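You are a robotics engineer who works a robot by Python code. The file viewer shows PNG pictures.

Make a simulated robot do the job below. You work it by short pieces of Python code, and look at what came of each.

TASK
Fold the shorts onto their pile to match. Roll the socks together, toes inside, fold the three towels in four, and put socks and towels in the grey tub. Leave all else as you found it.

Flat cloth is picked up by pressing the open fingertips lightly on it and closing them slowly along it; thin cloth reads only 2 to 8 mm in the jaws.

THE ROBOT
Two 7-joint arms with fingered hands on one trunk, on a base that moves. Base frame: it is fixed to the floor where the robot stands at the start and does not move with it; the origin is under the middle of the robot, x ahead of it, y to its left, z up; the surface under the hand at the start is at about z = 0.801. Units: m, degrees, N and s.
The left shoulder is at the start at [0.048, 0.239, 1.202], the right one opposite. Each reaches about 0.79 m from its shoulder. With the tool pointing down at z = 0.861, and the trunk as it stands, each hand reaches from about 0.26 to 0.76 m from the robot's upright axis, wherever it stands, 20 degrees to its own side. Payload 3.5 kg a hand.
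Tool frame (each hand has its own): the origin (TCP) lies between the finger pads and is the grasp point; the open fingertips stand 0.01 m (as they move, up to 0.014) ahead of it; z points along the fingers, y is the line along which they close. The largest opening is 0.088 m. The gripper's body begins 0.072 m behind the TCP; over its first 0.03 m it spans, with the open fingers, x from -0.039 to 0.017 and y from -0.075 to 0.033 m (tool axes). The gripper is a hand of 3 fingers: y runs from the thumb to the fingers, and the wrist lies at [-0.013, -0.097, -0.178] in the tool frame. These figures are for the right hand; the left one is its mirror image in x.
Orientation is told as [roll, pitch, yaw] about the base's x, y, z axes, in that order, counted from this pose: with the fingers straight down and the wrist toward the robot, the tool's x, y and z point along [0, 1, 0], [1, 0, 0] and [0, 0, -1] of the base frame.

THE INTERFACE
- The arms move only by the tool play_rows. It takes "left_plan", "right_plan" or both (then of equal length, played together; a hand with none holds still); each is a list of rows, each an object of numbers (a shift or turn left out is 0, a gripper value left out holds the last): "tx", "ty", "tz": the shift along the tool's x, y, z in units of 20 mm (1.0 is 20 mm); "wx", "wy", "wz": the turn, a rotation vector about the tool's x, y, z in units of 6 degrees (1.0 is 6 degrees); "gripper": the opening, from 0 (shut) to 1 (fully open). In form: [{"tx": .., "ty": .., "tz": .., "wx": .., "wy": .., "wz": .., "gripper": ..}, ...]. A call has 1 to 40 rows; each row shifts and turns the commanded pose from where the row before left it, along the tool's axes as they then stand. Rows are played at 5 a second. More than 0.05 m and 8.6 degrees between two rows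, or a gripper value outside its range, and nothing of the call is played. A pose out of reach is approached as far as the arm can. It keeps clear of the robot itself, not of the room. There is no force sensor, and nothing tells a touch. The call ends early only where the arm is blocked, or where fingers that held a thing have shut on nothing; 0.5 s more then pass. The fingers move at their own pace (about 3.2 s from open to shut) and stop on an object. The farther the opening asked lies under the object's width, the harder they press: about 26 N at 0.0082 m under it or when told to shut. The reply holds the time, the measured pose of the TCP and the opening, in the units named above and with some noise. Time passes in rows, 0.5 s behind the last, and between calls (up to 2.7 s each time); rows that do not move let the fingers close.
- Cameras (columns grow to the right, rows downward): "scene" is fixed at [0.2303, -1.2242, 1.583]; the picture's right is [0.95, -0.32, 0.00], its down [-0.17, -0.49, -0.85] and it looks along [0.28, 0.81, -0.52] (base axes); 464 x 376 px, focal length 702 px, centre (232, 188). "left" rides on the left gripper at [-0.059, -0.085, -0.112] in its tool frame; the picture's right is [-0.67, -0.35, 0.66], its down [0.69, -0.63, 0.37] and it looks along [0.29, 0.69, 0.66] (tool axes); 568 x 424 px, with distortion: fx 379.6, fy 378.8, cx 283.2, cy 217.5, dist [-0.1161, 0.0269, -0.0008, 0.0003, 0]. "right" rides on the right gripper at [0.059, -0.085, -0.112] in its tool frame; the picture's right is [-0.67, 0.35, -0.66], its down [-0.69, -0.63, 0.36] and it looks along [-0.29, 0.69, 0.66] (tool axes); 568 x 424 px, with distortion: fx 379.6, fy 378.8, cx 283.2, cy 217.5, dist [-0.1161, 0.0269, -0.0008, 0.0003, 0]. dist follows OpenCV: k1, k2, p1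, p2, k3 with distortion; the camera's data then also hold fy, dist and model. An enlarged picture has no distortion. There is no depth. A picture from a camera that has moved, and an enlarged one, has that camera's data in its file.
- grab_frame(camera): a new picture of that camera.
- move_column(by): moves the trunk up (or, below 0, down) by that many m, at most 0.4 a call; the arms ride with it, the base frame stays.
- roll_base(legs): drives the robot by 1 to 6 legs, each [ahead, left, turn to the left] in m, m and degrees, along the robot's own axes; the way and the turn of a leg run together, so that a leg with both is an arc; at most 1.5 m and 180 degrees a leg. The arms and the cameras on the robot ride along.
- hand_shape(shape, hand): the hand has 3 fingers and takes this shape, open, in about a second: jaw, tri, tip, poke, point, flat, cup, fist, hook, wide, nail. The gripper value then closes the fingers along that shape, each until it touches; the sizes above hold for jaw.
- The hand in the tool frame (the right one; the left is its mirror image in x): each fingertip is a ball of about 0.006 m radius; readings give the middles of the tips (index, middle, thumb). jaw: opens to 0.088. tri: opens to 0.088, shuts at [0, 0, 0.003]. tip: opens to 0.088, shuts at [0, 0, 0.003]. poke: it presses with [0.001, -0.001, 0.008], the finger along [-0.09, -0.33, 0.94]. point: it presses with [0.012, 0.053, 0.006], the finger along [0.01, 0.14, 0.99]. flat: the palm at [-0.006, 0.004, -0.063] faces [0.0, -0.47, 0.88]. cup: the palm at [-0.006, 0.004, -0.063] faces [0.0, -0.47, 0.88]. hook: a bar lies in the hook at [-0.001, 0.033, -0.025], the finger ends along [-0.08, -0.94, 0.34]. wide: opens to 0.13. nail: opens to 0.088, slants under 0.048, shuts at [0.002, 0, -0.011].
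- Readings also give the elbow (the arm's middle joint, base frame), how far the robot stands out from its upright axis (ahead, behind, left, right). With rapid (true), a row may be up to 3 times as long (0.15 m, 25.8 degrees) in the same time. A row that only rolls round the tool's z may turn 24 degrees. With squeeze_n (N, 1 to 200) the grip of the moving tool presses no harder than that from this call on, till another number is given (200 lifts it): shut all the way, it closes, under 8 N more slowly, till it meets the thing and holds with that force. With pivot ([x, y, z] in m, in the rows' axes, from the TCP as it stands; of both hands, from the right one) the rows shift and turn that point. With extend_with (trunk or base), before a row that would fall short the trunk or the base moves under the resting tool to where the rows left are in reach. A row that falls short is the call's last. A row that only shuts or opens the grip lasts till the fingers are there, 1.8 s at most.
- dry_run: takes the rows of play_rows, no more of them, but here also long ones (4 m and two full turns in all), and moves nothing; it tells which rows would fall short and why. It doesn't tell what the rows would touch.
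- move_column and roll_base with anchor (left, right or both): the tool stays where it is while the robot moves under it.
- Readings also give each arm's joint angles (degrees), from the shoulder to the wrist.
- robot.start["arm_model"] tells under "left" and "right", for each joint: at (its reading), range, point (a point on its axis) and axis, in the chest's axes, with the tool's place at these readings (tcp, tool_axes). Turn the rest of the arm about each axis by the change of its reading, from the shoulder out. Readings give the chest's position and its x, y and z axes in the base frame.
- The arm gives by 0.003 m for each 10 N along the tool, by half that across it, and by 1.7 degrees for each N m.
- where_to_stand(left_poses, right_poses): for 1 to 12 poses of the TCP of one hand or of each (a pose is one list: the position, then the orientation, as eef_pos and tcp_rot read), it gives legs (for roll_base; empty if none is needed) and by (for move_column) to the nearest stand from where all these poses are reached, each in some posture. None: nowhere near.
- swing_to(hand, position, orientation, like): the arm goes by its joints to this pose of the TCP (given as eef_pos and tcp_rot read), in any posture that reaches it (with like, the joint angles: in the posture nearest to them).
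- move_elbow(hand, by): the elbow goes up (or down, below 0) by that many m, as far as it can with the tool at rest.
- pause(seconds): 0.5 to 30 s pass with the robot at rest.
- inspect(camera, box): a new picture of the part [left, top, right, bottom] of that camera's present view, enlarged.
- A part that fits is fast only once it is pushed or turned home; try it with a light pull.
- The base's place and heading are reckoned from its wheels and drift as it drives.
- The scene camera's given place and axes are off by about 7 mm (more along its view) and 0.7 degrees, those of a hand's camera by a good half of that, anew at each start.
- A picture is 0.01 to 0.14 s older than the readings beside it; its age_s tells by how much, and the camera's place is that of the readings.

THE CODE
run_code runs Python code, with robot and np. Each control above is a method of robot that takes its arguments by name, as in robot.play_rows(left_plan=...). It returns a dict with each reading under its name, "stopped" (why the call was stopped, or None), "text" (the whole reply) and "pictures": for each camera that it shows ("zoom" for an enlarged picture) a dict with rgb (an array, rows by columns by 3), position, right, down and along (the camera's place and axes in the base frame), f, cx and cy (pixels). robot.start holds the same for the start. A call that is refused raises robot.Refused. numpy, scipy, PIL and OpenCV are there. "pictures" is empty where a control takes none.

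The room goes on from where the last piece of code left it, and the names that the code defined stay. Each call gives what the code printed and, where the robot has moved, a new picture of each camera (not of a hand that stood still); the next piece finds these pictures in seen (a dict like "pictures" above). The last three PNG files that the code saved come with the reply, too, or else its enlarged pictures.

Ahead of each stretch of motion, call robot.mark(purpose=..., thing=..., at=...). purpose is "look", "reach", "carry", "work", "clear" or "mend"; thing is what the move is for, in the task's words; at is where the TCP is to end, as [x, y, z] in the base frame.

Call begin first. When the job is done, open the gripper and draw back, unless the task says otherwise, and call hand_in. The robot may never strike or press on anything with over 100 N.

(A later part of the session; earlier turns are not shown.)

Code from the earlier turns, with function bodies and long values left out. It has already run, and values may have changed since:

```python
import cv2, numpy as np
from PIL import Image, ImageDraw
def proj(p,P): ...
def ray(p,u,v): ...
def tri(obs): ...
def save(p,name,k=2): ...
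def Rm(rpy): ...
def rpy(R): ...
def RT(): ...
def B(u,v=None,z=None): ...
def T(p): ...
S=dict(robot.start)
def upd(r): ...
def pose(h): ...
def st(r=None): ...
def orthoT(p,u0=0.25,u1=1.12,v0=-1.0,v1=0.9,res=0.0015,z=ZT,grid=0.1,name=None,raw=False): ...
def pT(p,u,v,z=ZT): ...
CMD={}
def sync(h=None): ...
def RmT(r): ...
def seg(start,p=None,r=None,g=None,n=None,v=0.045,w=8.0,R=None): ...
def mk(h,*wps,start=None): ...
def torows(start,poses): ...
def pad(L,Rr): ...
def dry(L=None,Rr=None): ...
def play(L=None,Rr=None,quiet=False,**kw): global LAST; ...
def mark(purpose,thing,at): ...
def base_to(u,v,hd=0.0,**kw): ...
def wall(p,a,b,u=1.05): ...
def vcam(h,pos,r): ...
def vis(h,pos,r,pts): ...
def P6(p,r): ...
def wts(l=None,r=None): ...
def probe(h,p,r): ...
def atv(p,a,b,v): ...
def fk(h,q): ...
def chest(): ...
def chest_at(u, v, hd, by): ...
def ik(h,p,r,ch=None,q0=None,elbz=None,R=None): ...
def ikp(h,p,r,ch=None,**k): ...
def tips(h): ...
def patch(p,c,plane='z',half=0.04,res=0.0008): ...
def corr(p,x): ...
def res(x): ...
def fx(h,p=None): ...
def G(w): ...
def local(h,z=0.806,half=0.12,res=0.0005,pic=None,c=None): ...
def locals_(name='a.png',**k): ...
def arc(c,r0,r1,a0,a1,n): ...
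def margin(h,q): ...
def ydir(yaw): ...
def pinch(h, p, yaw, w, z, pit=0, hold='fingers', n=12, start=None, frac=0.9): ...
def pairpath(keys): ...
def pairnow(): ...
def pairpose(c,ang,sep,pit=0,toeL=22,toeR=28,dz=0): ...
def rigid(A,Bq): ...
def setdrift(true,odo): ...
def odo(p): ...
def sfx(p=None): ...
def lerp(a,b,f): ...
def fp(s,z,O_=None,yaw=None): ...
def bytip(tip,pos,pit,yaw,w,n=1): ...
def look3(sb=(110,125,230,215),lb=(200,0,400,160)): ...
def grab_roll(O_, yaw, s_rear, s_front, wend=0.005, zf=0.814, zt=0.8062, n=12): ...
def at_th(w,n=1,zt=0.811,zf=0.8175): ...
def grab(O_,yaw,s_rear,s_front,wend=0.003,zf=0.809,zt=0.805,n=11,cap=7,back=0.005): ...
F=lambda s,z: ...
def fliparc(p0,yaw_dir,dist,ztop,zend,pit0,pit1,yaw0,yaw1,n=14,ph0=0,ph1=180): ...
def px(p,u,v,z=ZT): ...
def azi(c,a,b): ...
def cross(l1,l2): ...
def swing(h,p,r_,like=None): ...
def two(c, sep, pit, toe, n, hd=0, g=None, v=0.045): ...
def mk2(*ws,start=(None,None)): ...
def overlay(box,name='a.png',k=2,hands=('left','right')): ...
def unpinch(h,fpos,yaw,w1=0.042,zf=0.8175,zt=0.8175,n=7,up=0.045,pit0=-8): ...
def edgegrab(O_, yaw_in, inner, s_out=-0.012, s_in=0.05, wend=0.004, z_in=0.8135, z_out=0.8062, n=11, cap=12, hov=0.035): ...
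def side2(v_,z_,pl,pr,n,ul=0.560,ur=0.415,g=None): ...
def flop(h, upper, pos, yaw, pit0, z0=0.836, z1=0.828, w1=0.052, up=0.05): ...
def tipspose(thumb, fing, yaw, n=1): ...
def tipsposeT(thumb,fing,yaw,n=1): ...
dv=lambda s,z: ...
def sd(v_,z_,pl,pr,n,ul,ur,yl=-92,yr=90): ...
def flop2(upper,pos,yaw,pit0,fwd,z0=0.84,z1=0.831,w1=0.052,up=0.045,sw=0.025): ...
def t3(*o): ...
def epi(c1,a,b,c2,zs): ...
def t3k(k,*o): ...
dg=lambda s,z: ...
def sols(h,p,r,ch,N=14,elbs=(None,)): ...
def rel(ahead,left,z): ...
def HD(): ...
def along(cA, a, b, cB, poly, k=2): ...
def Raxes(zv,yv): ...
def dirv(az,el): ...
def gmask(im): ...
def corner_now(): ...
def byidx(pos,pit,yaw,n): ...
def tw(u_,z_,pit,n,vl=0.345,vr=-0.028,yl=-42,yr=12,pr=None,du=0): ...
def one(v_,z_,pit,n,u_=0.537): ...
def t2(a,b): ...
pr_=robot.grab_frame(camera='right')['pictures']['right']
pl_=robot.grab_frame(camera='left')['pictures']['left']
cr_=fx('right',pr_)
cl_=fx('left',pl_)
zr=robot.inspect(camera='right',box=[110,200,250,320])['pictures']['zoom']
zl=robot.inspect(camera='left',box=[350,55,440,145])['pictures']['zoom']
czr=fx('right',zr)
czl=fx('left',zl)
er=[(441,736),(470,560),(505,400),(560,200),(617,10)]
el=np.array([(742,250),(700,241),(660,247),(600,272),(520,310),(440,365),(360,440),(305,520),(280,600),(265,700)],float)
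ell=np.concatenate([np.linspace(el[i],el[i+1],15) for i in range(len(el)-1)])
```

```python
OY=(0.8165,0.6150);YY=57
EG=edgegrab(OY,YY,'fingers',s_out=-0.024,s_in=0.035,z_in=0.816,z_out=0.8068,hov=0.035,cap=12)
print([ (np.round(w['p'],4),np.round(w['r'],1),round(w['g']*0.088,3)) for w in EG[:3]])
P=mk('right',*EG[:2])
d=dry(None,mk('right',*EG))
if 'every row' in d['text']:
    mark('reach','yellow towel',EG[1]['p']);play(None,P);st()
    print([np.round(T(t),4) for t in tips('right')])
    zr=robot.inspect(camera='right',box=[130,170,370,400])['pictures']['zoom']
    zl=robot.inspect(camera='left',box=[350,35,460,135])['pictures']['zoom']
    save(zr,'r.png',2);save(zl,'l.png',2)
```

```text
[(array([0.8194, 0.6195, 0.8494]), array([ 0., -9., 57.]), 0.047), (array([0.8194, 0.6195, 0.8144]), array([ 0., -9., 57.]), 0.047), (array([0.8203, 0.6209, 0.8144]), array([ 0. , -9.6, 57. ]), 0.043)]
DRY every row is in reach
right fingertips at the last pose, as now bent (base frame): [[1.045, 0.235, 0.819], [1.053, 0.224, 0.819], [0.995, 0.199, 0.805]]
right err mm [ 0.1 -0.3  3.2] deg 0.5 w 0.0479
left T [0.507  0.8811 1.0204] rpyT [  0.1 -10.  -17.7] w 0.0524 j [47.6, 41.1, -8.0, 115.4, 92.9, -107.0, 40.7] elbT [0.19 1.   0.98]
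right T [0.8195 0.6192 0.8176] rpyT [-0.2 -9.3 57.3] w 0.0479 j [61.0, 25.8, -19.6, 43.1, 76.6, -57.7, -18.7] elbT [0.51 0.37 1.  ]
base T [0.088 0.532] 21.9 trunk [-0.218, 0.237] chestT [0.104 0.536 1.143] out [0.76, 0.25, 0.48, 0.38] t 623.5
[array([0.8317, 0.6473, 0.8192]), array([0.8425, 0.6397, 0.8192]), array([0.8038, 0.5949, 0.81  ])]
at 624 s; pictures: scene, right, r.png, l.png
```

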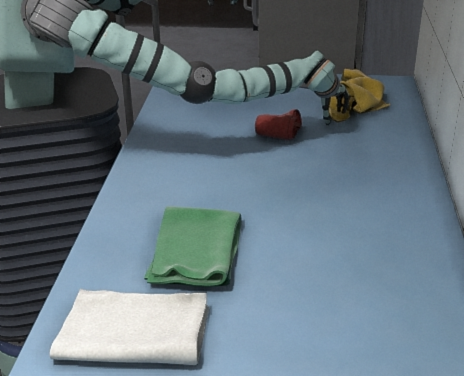

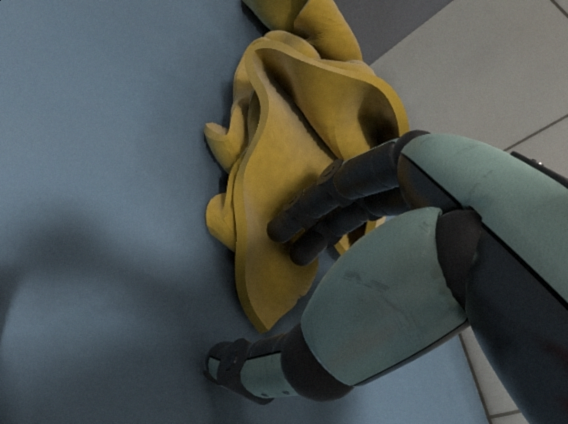

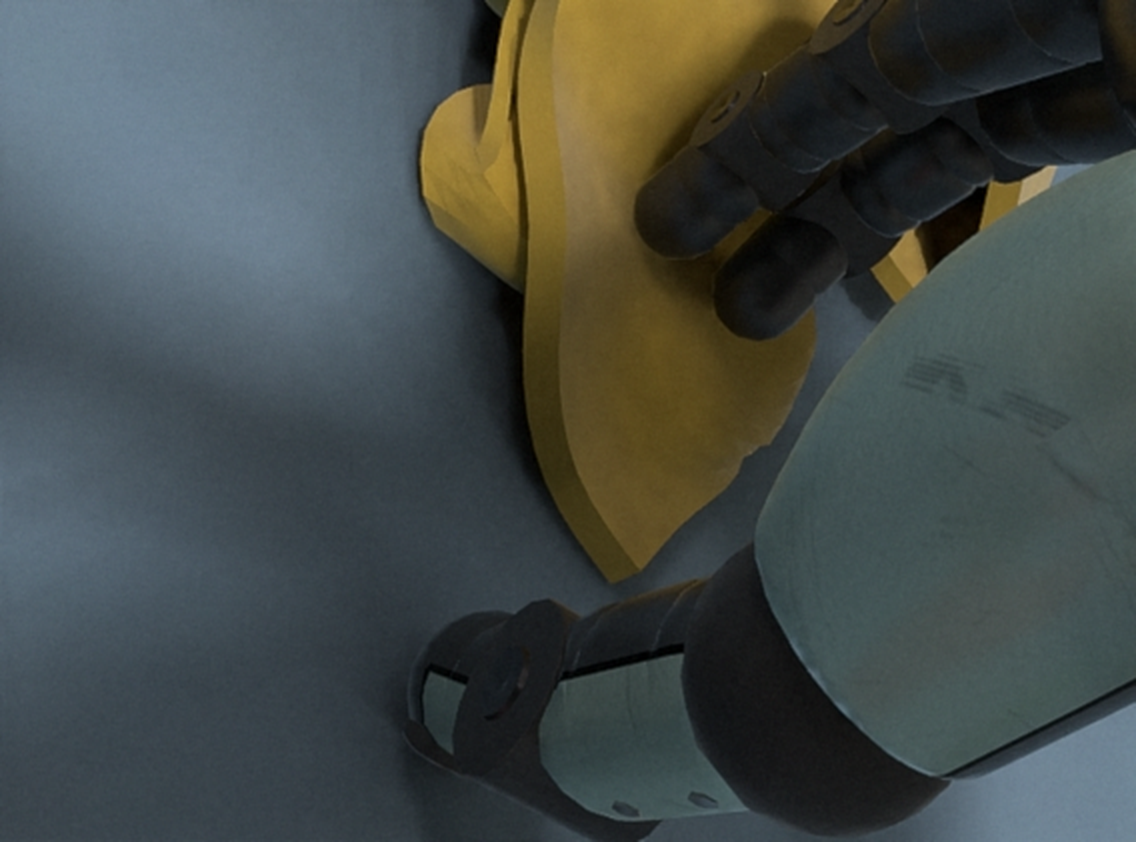

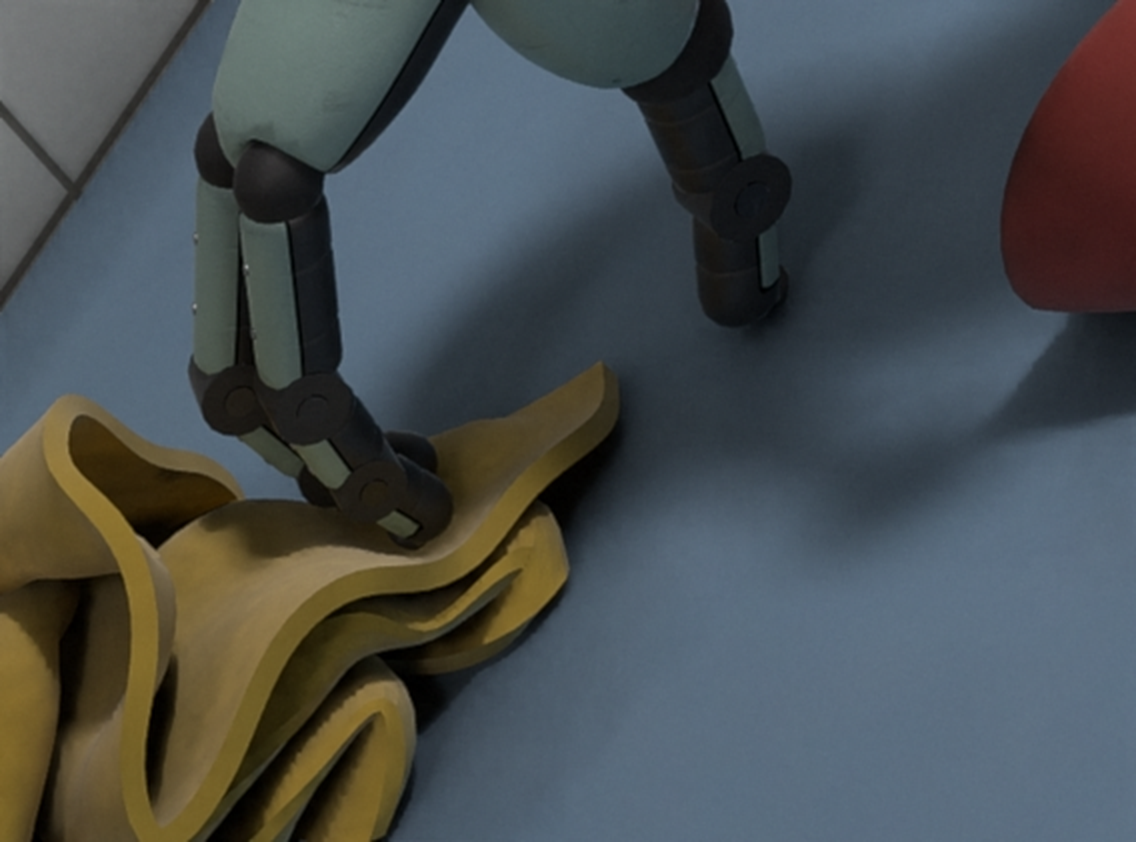

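```python
czr=fx('right',zr);czl=fx('left',zl)
t3k(2,(czr,640,570),(czl,602,363));t3k(2,(czr,615,582),(czl,619,385))
t3k(2,(czr,430,215),(czl,567,572))
t3k(2,(czr,690,205),(czl,425,505));t3k(2,(czr,765,290),(czl,412,455))
for z in(0.806,0.81,0.815): print(z,pT(czr,522/2,290/2,z),pT(czl,545/2,503/2,z))
```

```text
[0.8293 0.6052 0.8045] [[-5.1, 2.1], [-3.5, -1.1]]
[0.8299 0.6053 0.7988] [[-7.1, 3.1], [-5.0, -1.4]]
[0.8054 0.6466 0.8019] [[-3.1, 1.2], [-2.4, -0.6]]
[0.8303 0.6462 0.8191] [[-8.7, 2.6], [-5.8, -2.9]]
[0.8411 0.6366 0.82  ] [[-7.9, 2.3], [-5.1, -2.8]]
0.806 [0.816  0.6376 0.806 ] [0.8152 0.6362 0.806 ]
0.81 [0.8124 0.635  0.81  ] [0.8098 0.639  0.81  ]
0.815 [0.808  0.6317 0.815 ] [0.8029 0.6425 0.815 ]
at 624 s; pictures: none, as the robot has not moved
```

```python
def atY(k,n=11):
    f=k/n;w=0.047+(0.004-0.047)*f;s=0.035-0.013*min(1,f*1.5);zi=0.816-0.0045*min(1,f*1.5)
    a=min(12,np.degrees(np.arcsin((zi-0.8068)/(w+0.012))));z2=0.8068+(w+0.012)*np.sin(np.radians(a))
    return bytip('fingers',fp(s,0.5*(zi+z2),OY,YY),-a,YY,w,1)
W=[atY(k) for k in range(1,12)]+[dict(n=2)]
P=mk('right',*W)
mark('reach','yellow towel',W[-2]['p']);play(None,P);print(S['right_grip_width'])
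pe=W[-2]['p']
P=mk('right',dict(p=pe+np.array([0.0,-0.01,0.025]),n=3),dict(p=pe+np.array([0,-0.035,0.06]),n=3))
mark('carry','yellow towel',pe+np.array([0,-0.035,0.06]));play(None,P);st()
zr=robot.inspect(camera='right',box=[130,170,370,400])['pictures']['zoom']
zl=robot.inspect(camera='left',box=[330,0,480,135])['pictures']['zoom']
save(zr,'r.png',2);save(zl,'l.png',2);c=overlay([290,40,410,140],'a.png',2)
```

```text
right err mm [-0.  -0.8  3.9] deg 0.1 w 0.0097
0.0097
right err mm [ 0.3 -0.9  0.2] deg 0.2 w 0.0034
left T [0.5076 0.8812 1.0204] rpyT [  0.1  -9.9 -17.7] w 0.0524 j [47.7, 41.1, -8.0, 115.5, 93.0, -107.1, 40.8] elbT [0.19 1.   0.98]
right T [0.8242 0.5904 0.8723] rpyT [  0.  -11.8  57. ] w 0.0034 j [58.0, 32.6, -17.3, 56.2, 79.7, -64.7, -10.9] elbT [0.51 0.33 1.  ]
base T [0.088 0.532] 21.9 trunk [-0.218, 0.237] chestT [0.105 0.536 1.143] out [0.74, 0.25, 0.48, 0.42] t 629.3
at 629 s; pictures: scene, right, r.png, l.png, a.png
```

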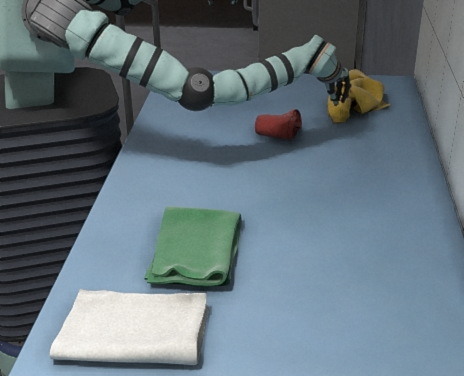

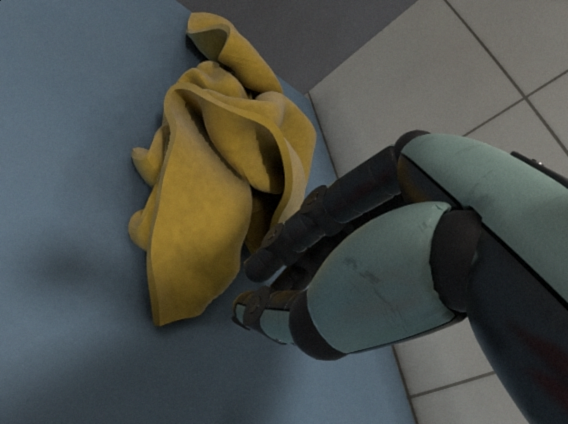

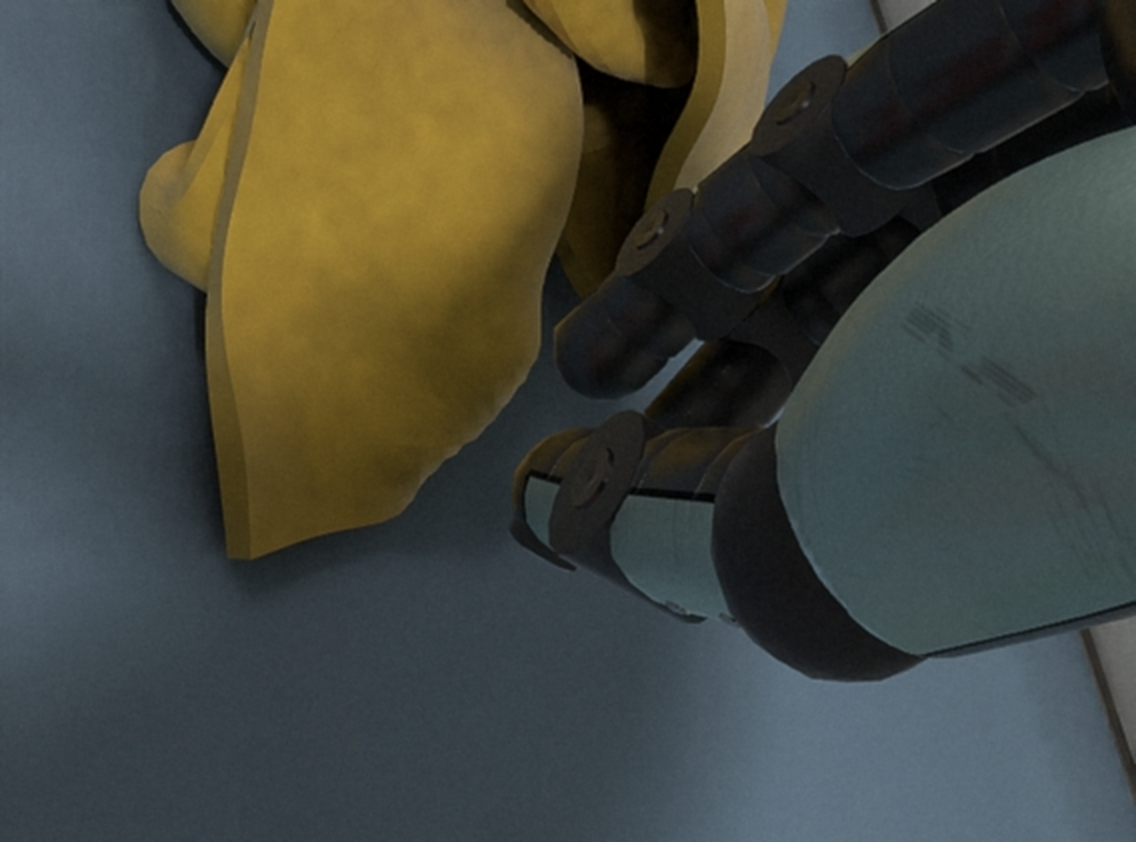

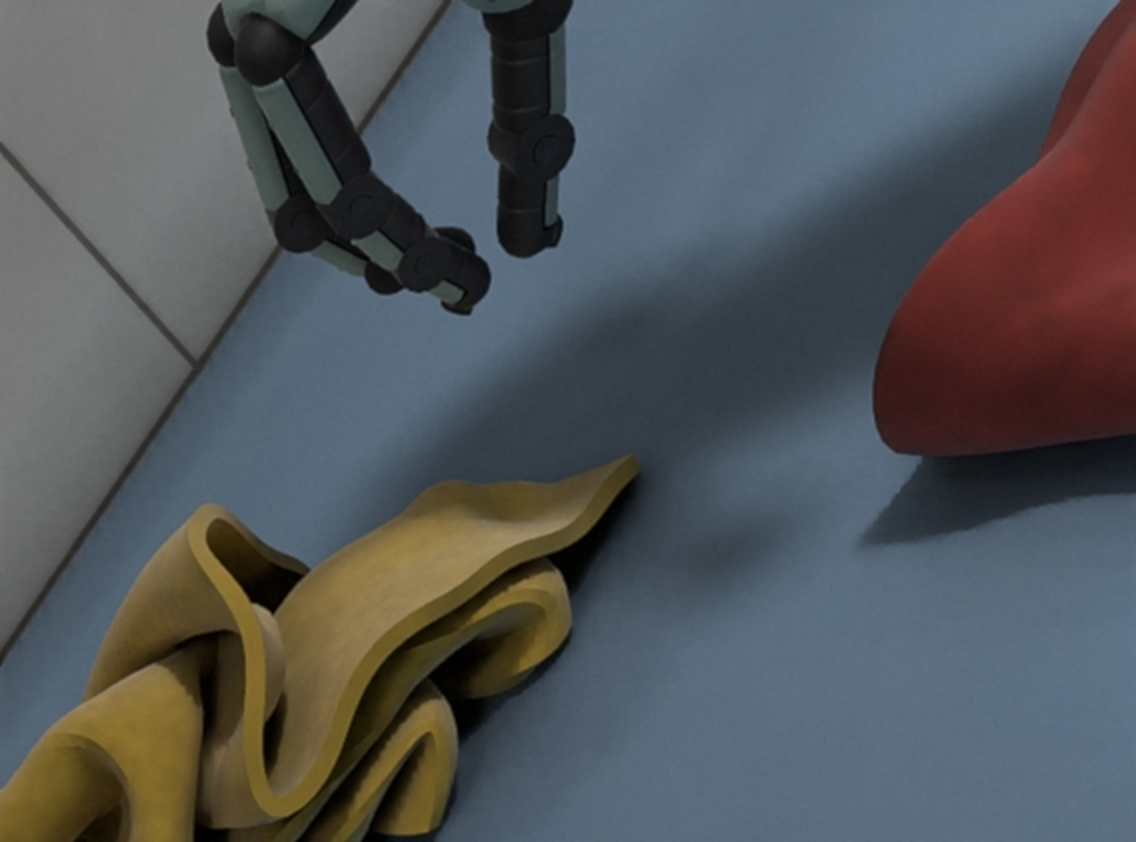

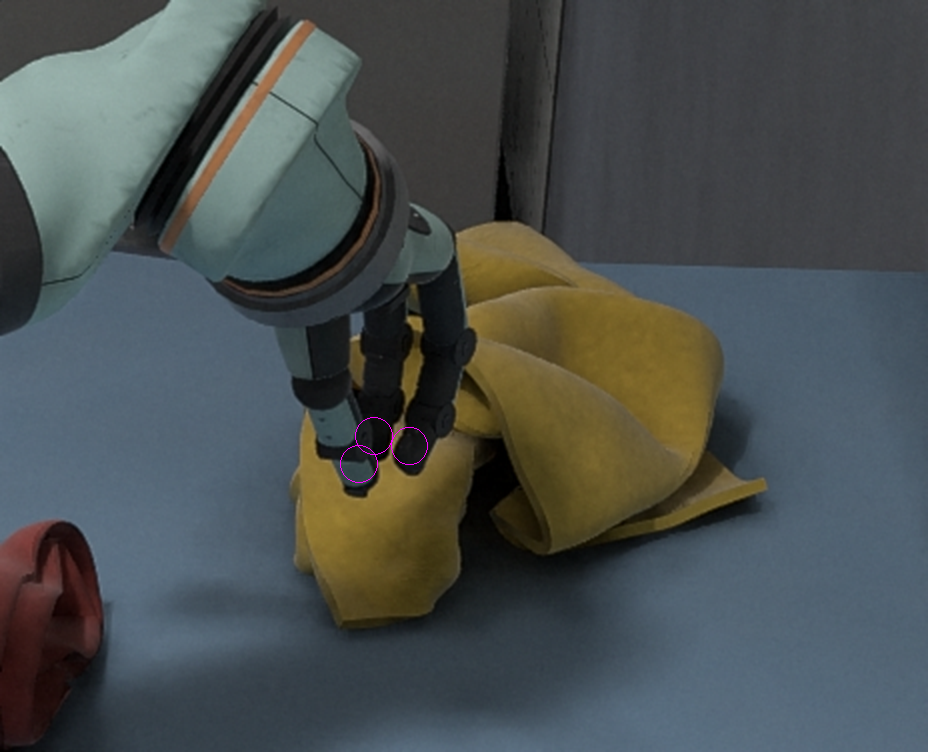

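```python
czr=fx('right',zr);czl=fx('left',zl)
t3k(2,(czr,250,558),(czl,632,456))
def match(ca,cb,er,el):
    el=np.array(el,float);ell=np.concatenate([np.linspace(el[i],el[i+1],15) for i in range(len(el)-1)])
    for a in er:
        best=min(((np.abs(np.array(tri([(ca,a[0]/2,a[1]/2),(cb,b[0]/2,b[1]/2)])[1],float)).sum(),tuple(b)) for b in ell))
        print(a,np.round(best[1]),round(best[0],1),np.round(T(tri([(ca,a[0]/2,a[1]/2),(cb,best[1][0]/2,best[1][1]/2)])[0]),4))
match(czr,czl,[(246,470),(228,380),(222,300),(236,200),(256,100)],[(632,456),(595,490),(565,528),(510,545),(450,585),(380,635),(340,690),(315,760)])
for z in(0.806,0.815): print(z,[pT(czr,a/2,b/2,z) for a,b in[(250,558),(400,515),(470,440),(540,350),(207,290),(140,205)]])
Image.fromarray(local('right',z=0.808,half=0.08,pic=seen['right'],c=(0.845,0.65))).resize((960,960)).save('b.png')
```

```text
[0.8185 0.5956 0.8051] [[-0.9, 0.5], [-0.5, 0.0]]
(246, 470) [606. 480.] 0.8 [0.8156 0.6061 0.8094]
(228, 380) [586. 501.] 0.6 [0.81   0.6161 0.8146]
(222, 300) [561. 529.] 0.7 [0.8076 0.6264 0.8175]
(236, 200) [526. 540.] 0.2 [0.8043 0.6364 0.8265]
(256, 100) [484. 562.] 1.4 [0.803  0.648  0.8337]
0.806 [array([0.8182, 0.5955, 0.806 ]), array([0.8432, 0.604 , 0.806 ]), array([0.8583, 0.6182, 0.806 ]), array([0.8768, 0.6382, 0.806 ]), array([0.8118, 0.6346, 0.806 ]), array([0.8013, 0.646 , 0.806 ])]
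0.815 [array([0.8127, 0.592 , 0.815 ]), array([0.8363, 0.6   , 0.815 ]), array([0.8505, 0.6134, 0.815 ]), array([0.868 , 0.6323, 0.815 ]), array([0.8067, 0.6289, 0.815 ]), array([0.7968, 0.6397, 0.815 ])]
at 629 s; pictures: b.png
```

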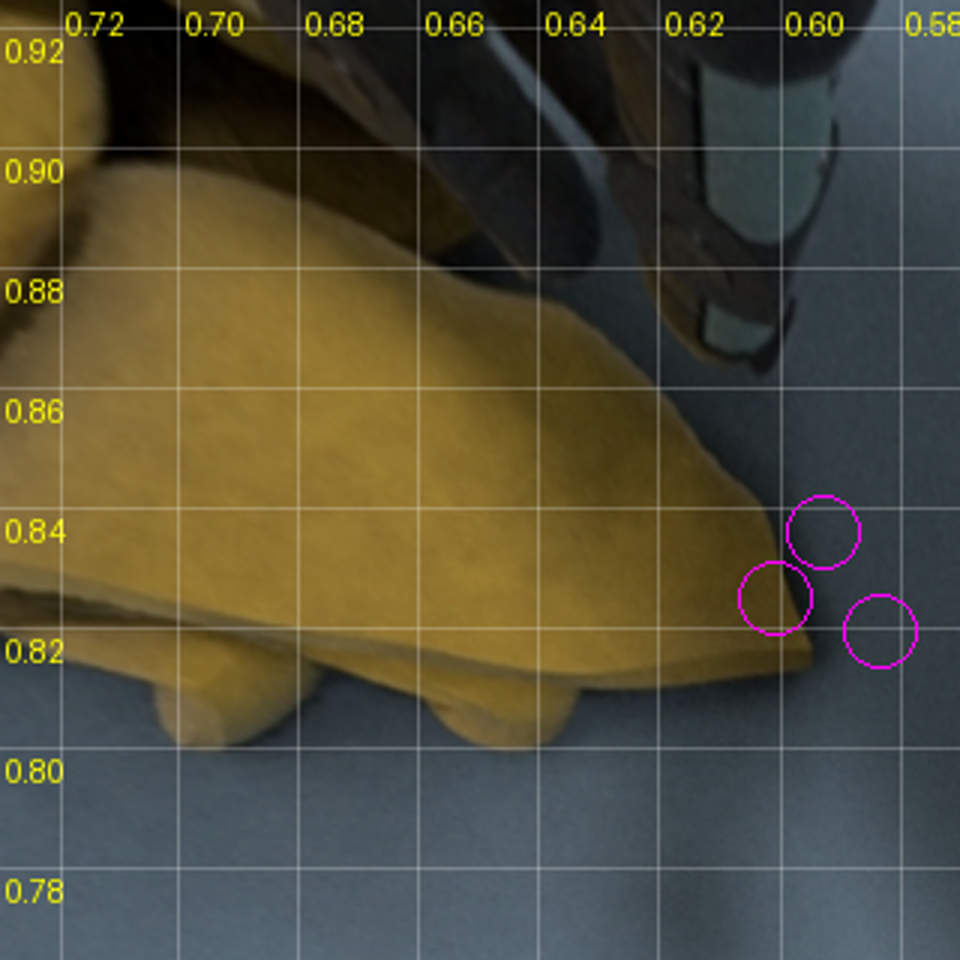

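```python
OY=(0.8160,0.6030);YY=52
EG=edgegrab(OY,YY,'fingers',s_out=-0.016,s_in=0.048,z_in=0.8145,z_out=0.8066,hov=0.035,cap=12)
EG[0]['n']=7
d=dry(None,mk('right',*EG))
if 'every row' in d['text']:
    mark('mend','yellow towel',EG[1]['p']);play(None,mk('right',*EG));st()
    print([np.round(T(t),4) for t in tips('right')])
    zr=robot.inspect(camera='right',box=[130,170,370,400])['pictures']['zoom']
    zl=robot.inspect(camera='left',box=[350,35,460,135])['pictures']['zoom']
    save(zr,'r.png',2);save(zl,'l.png',2)
```

```text
DRY every row is in reach
right fingertips at the last pose, as now bent (base frame): [[1.034, 0.217, 0.812], [1.04, 0.205, 0.813], [1.021, 0.205, 0.809]]
right err mm [ 0.4 -0.4  1.3] deg 0.3 w 0.0139
left T [0.5071 0.8812 1.0205] rpyT [  0.2 -10.  -17.7] w 0.0524 j [47.7, 41.1, -8.0, 115.4, 93.0, -107.1, 40.7] elbT [0.19 1.   0.98]
right T [0.8385 0.6308 0.8148] rpyT [ -0.1 -12.2  51.8] w 0.0139 j [63.8, 23.3, -19.3, 36.0, 73.0, -49.3, -19.7] elbT [0.51 0.39 1.01]
base T [0.088 0.532] 21.9 trunk [-0.218, 0.237] chestT [0.104 0.536 1.143] out [0.77, 0.25, 0.48, 0.36] t 634.1
[array([0.8421, 0.6422, 0.8151]), array([0.8533, 0.635 , 0.815 ]), array([0.8351, 0.6263, 0.8139])]
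at 634 s; pictures: scene, right, r.png, l.png
```

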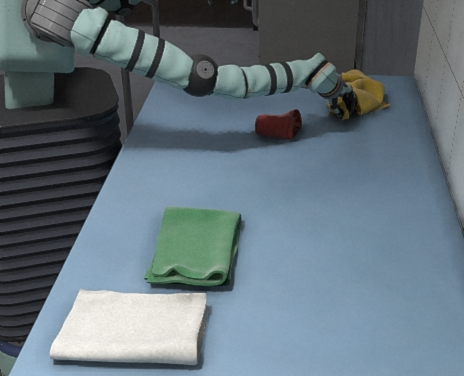

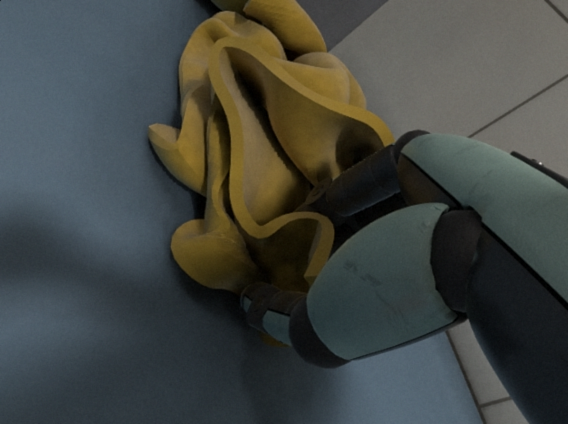

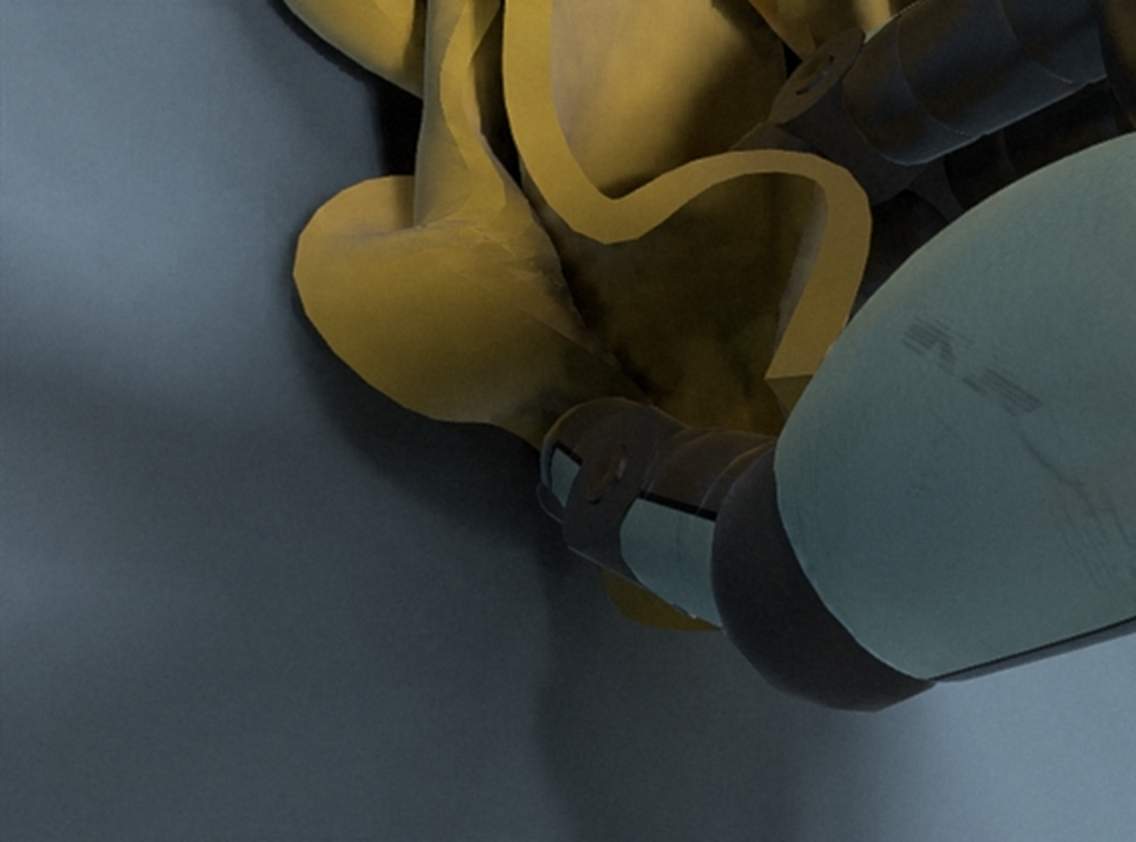

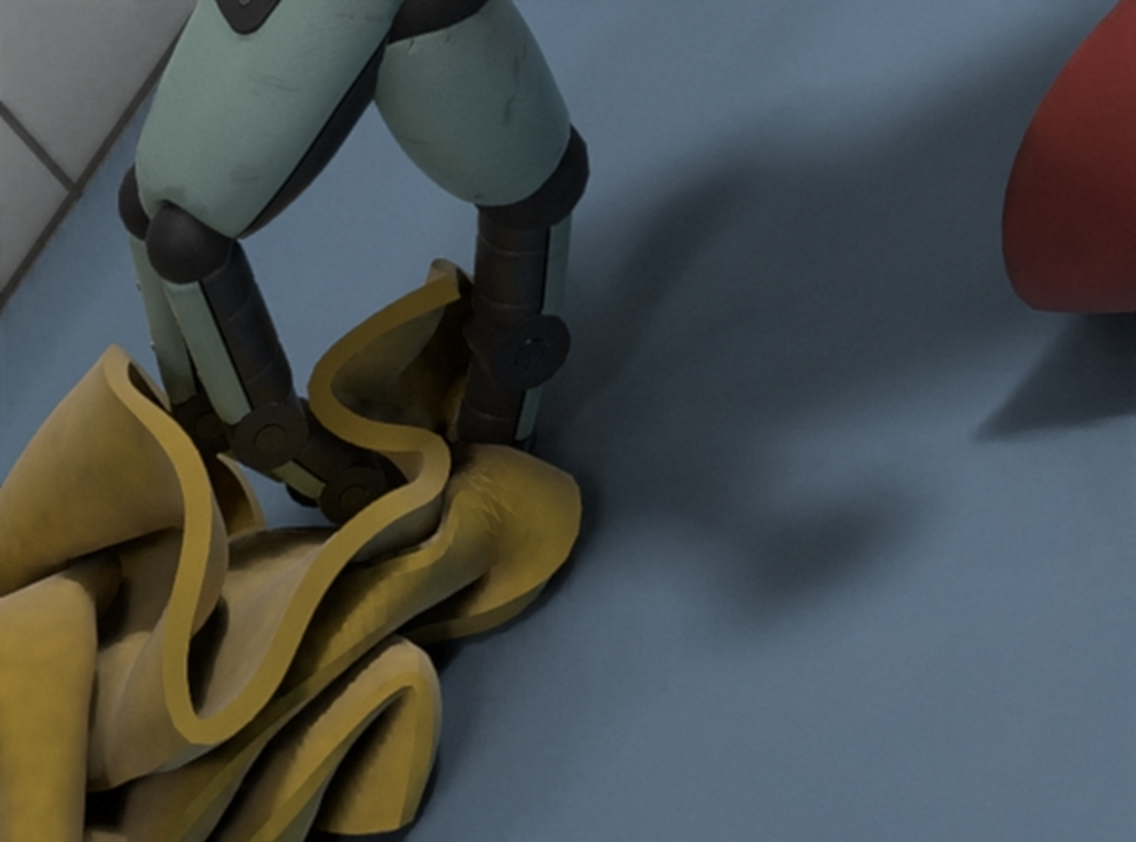

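```python
pe=T(CMD['right'][0])
P=mk('right',dict(p=pe+np.array([0.0,-0.003,0.02]),g=G(0.002),n=4),dict(p=pe+np.array([-0.005,-0.03,0.06]),n=3))
mark('carry','yellow towel',pe+np.array([-0.005,-0.03,0.06]));play(None,P);st()
zr=robot.inspect(camera='right',box=[130,170,370,400])['pictures']['zoom']
zl=robot.inspect(camera='left',box=[330,0,480,135])['pictures']['zoom']
save(zr,'r.png',2);save(zl,'l.png',2);c=overlay([290,40,410,140],'a.png',2)
```

```text
right err mm [-0.7 -0.4 -0.1] deg 0.2 w 0.0097
left T [0.5075 0.881  1.0204] rpyT [  0.1 -10.  -17.7] w 0.0524 j [47.7, 41.1, -8.0, 115.5, 93.0, -107.1, 40.8] elbT [0.19 1.   0.98]
right T [0.8324 0.6009 0.8734] rpyT [ -0.1 -12.1  51.9] w 0.0097 j [59.2, 31.2, -18.6, 55.5, 73.2, -61.5, -4.5] elbT [0.51 0.34 1.  ]
base T [0.088 0.532] 21.9 trunk [-0.218, 0.237] chestT [0.105 0.536 1.143] out [0.76, 0.25, 0.48, 0.41] t 635.9
at 636 s; pictures: scene, right, r.png, l.png, a.png
```

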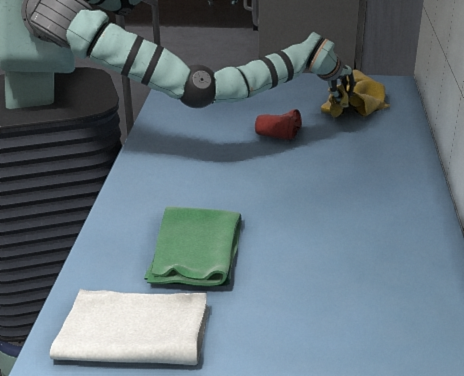

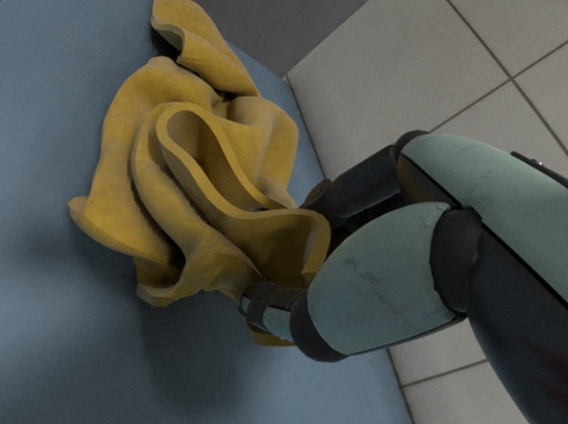

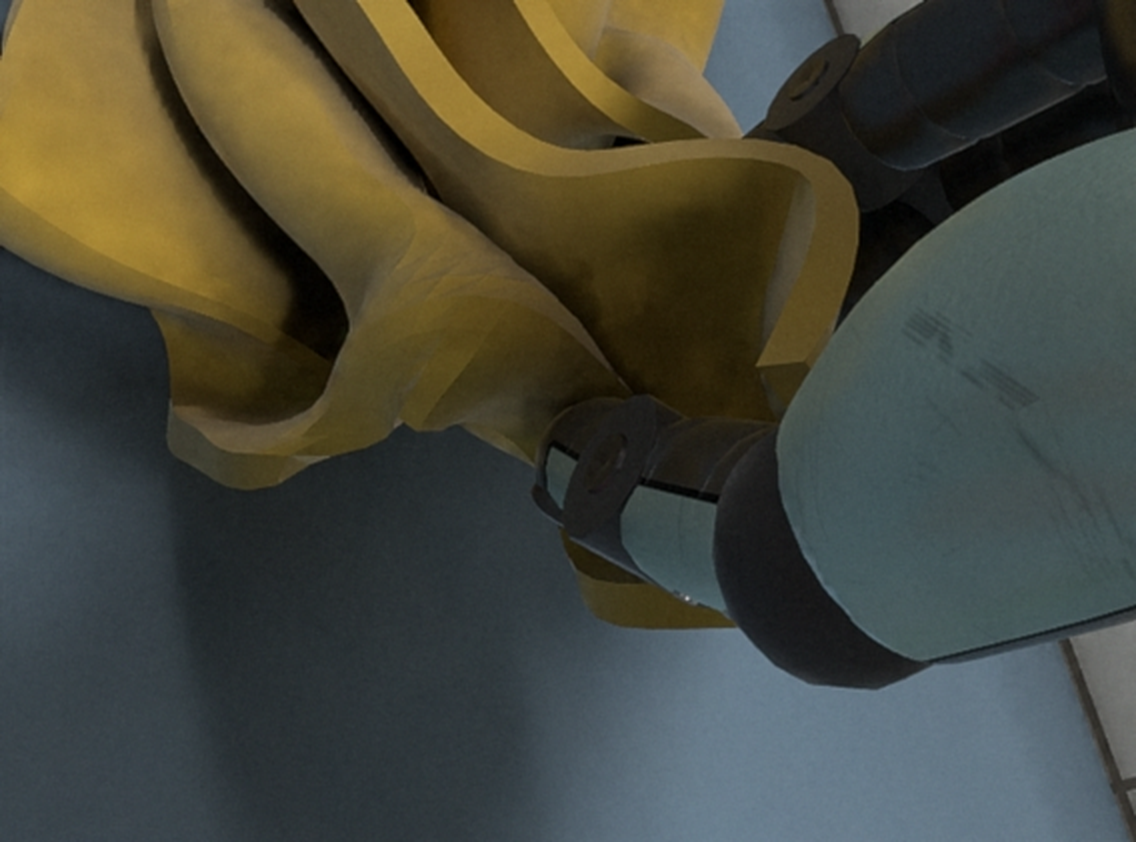

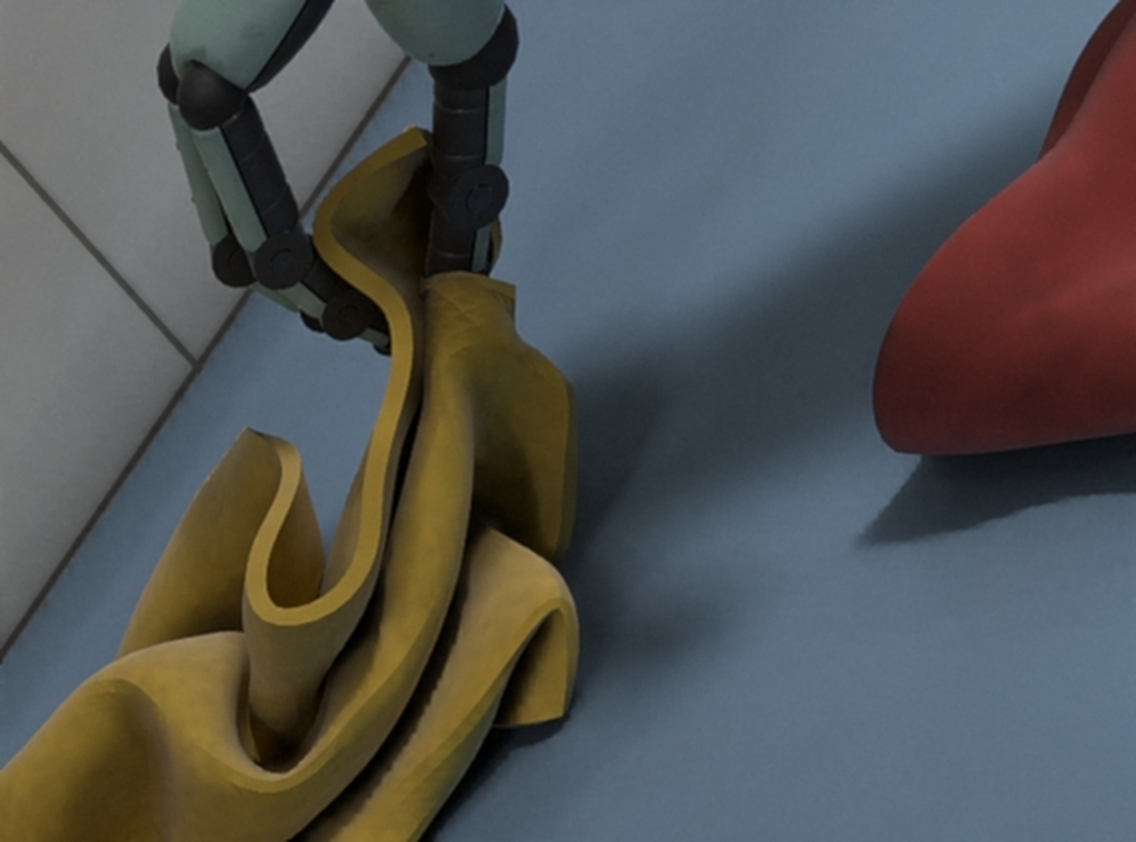

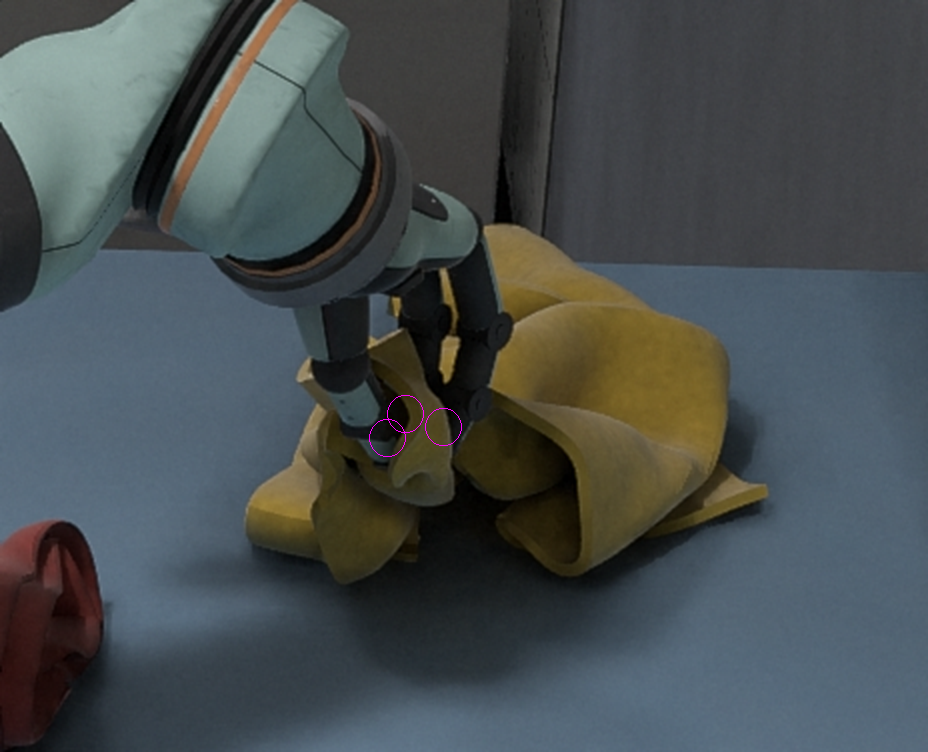

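```python
P=mk('right',dict(p=(0.831,0.614,0.837),r=(0,-18,52),n=5),dict(g=G(0.018),n=3),dict(n=1))
d=dry(None,P)
if 'every row' in d['text']:
    mark('mend','yellow towel',(0.831,0.614,0.837));play(None,P);st()
    zr=robot.inspect(camera='right',box=[130,170,370,400])['pictures']['zoom']
    zl=robot.inspect(camera='left',box=[340,15,470,135])['pictures']['zoom']
    save(zr,'r.png',2);save(zl,'l.png',2);c=overlay([290,40,410,140],'a.png',2)
```

```text
DRY every row is in reach
right fingertips at the last pose, as now bent (base frame): [[1.022, 0.206, 0.838], [1.029, 0.192, 0.838], [1.01, 0.194, 0.835]]
right err mm [-0.  -0.4  0.3] deg 0.2 w 0.0158
left T [0.5076 0.8812 1.0203] rpyT [  0.1 -10.  -17.7] w 0.0524 j [47.7, 41.1, -8.0, 115.5, 93.0, -107.1, 40.8] elbT [0.19 1.   0.98]
right T [0.831  0.6136 0.8373] rpyT [ -0.1 -18.   51.9] w 0.0158 j [55.2, 28.0, -17.4, 53.3, 72.1, -49.8, -14.2] elbT [0.5  0.34 0.98]
base T [0.088 0.532] 21.9 trunk [-0.218, 0.237] chestT [0.105 0.536 1.143] out [0.76, 0.25, 0.48, 0.4] t 638.8
at 639 s; pictures: scene, right, r.png, l.png, a.png
```

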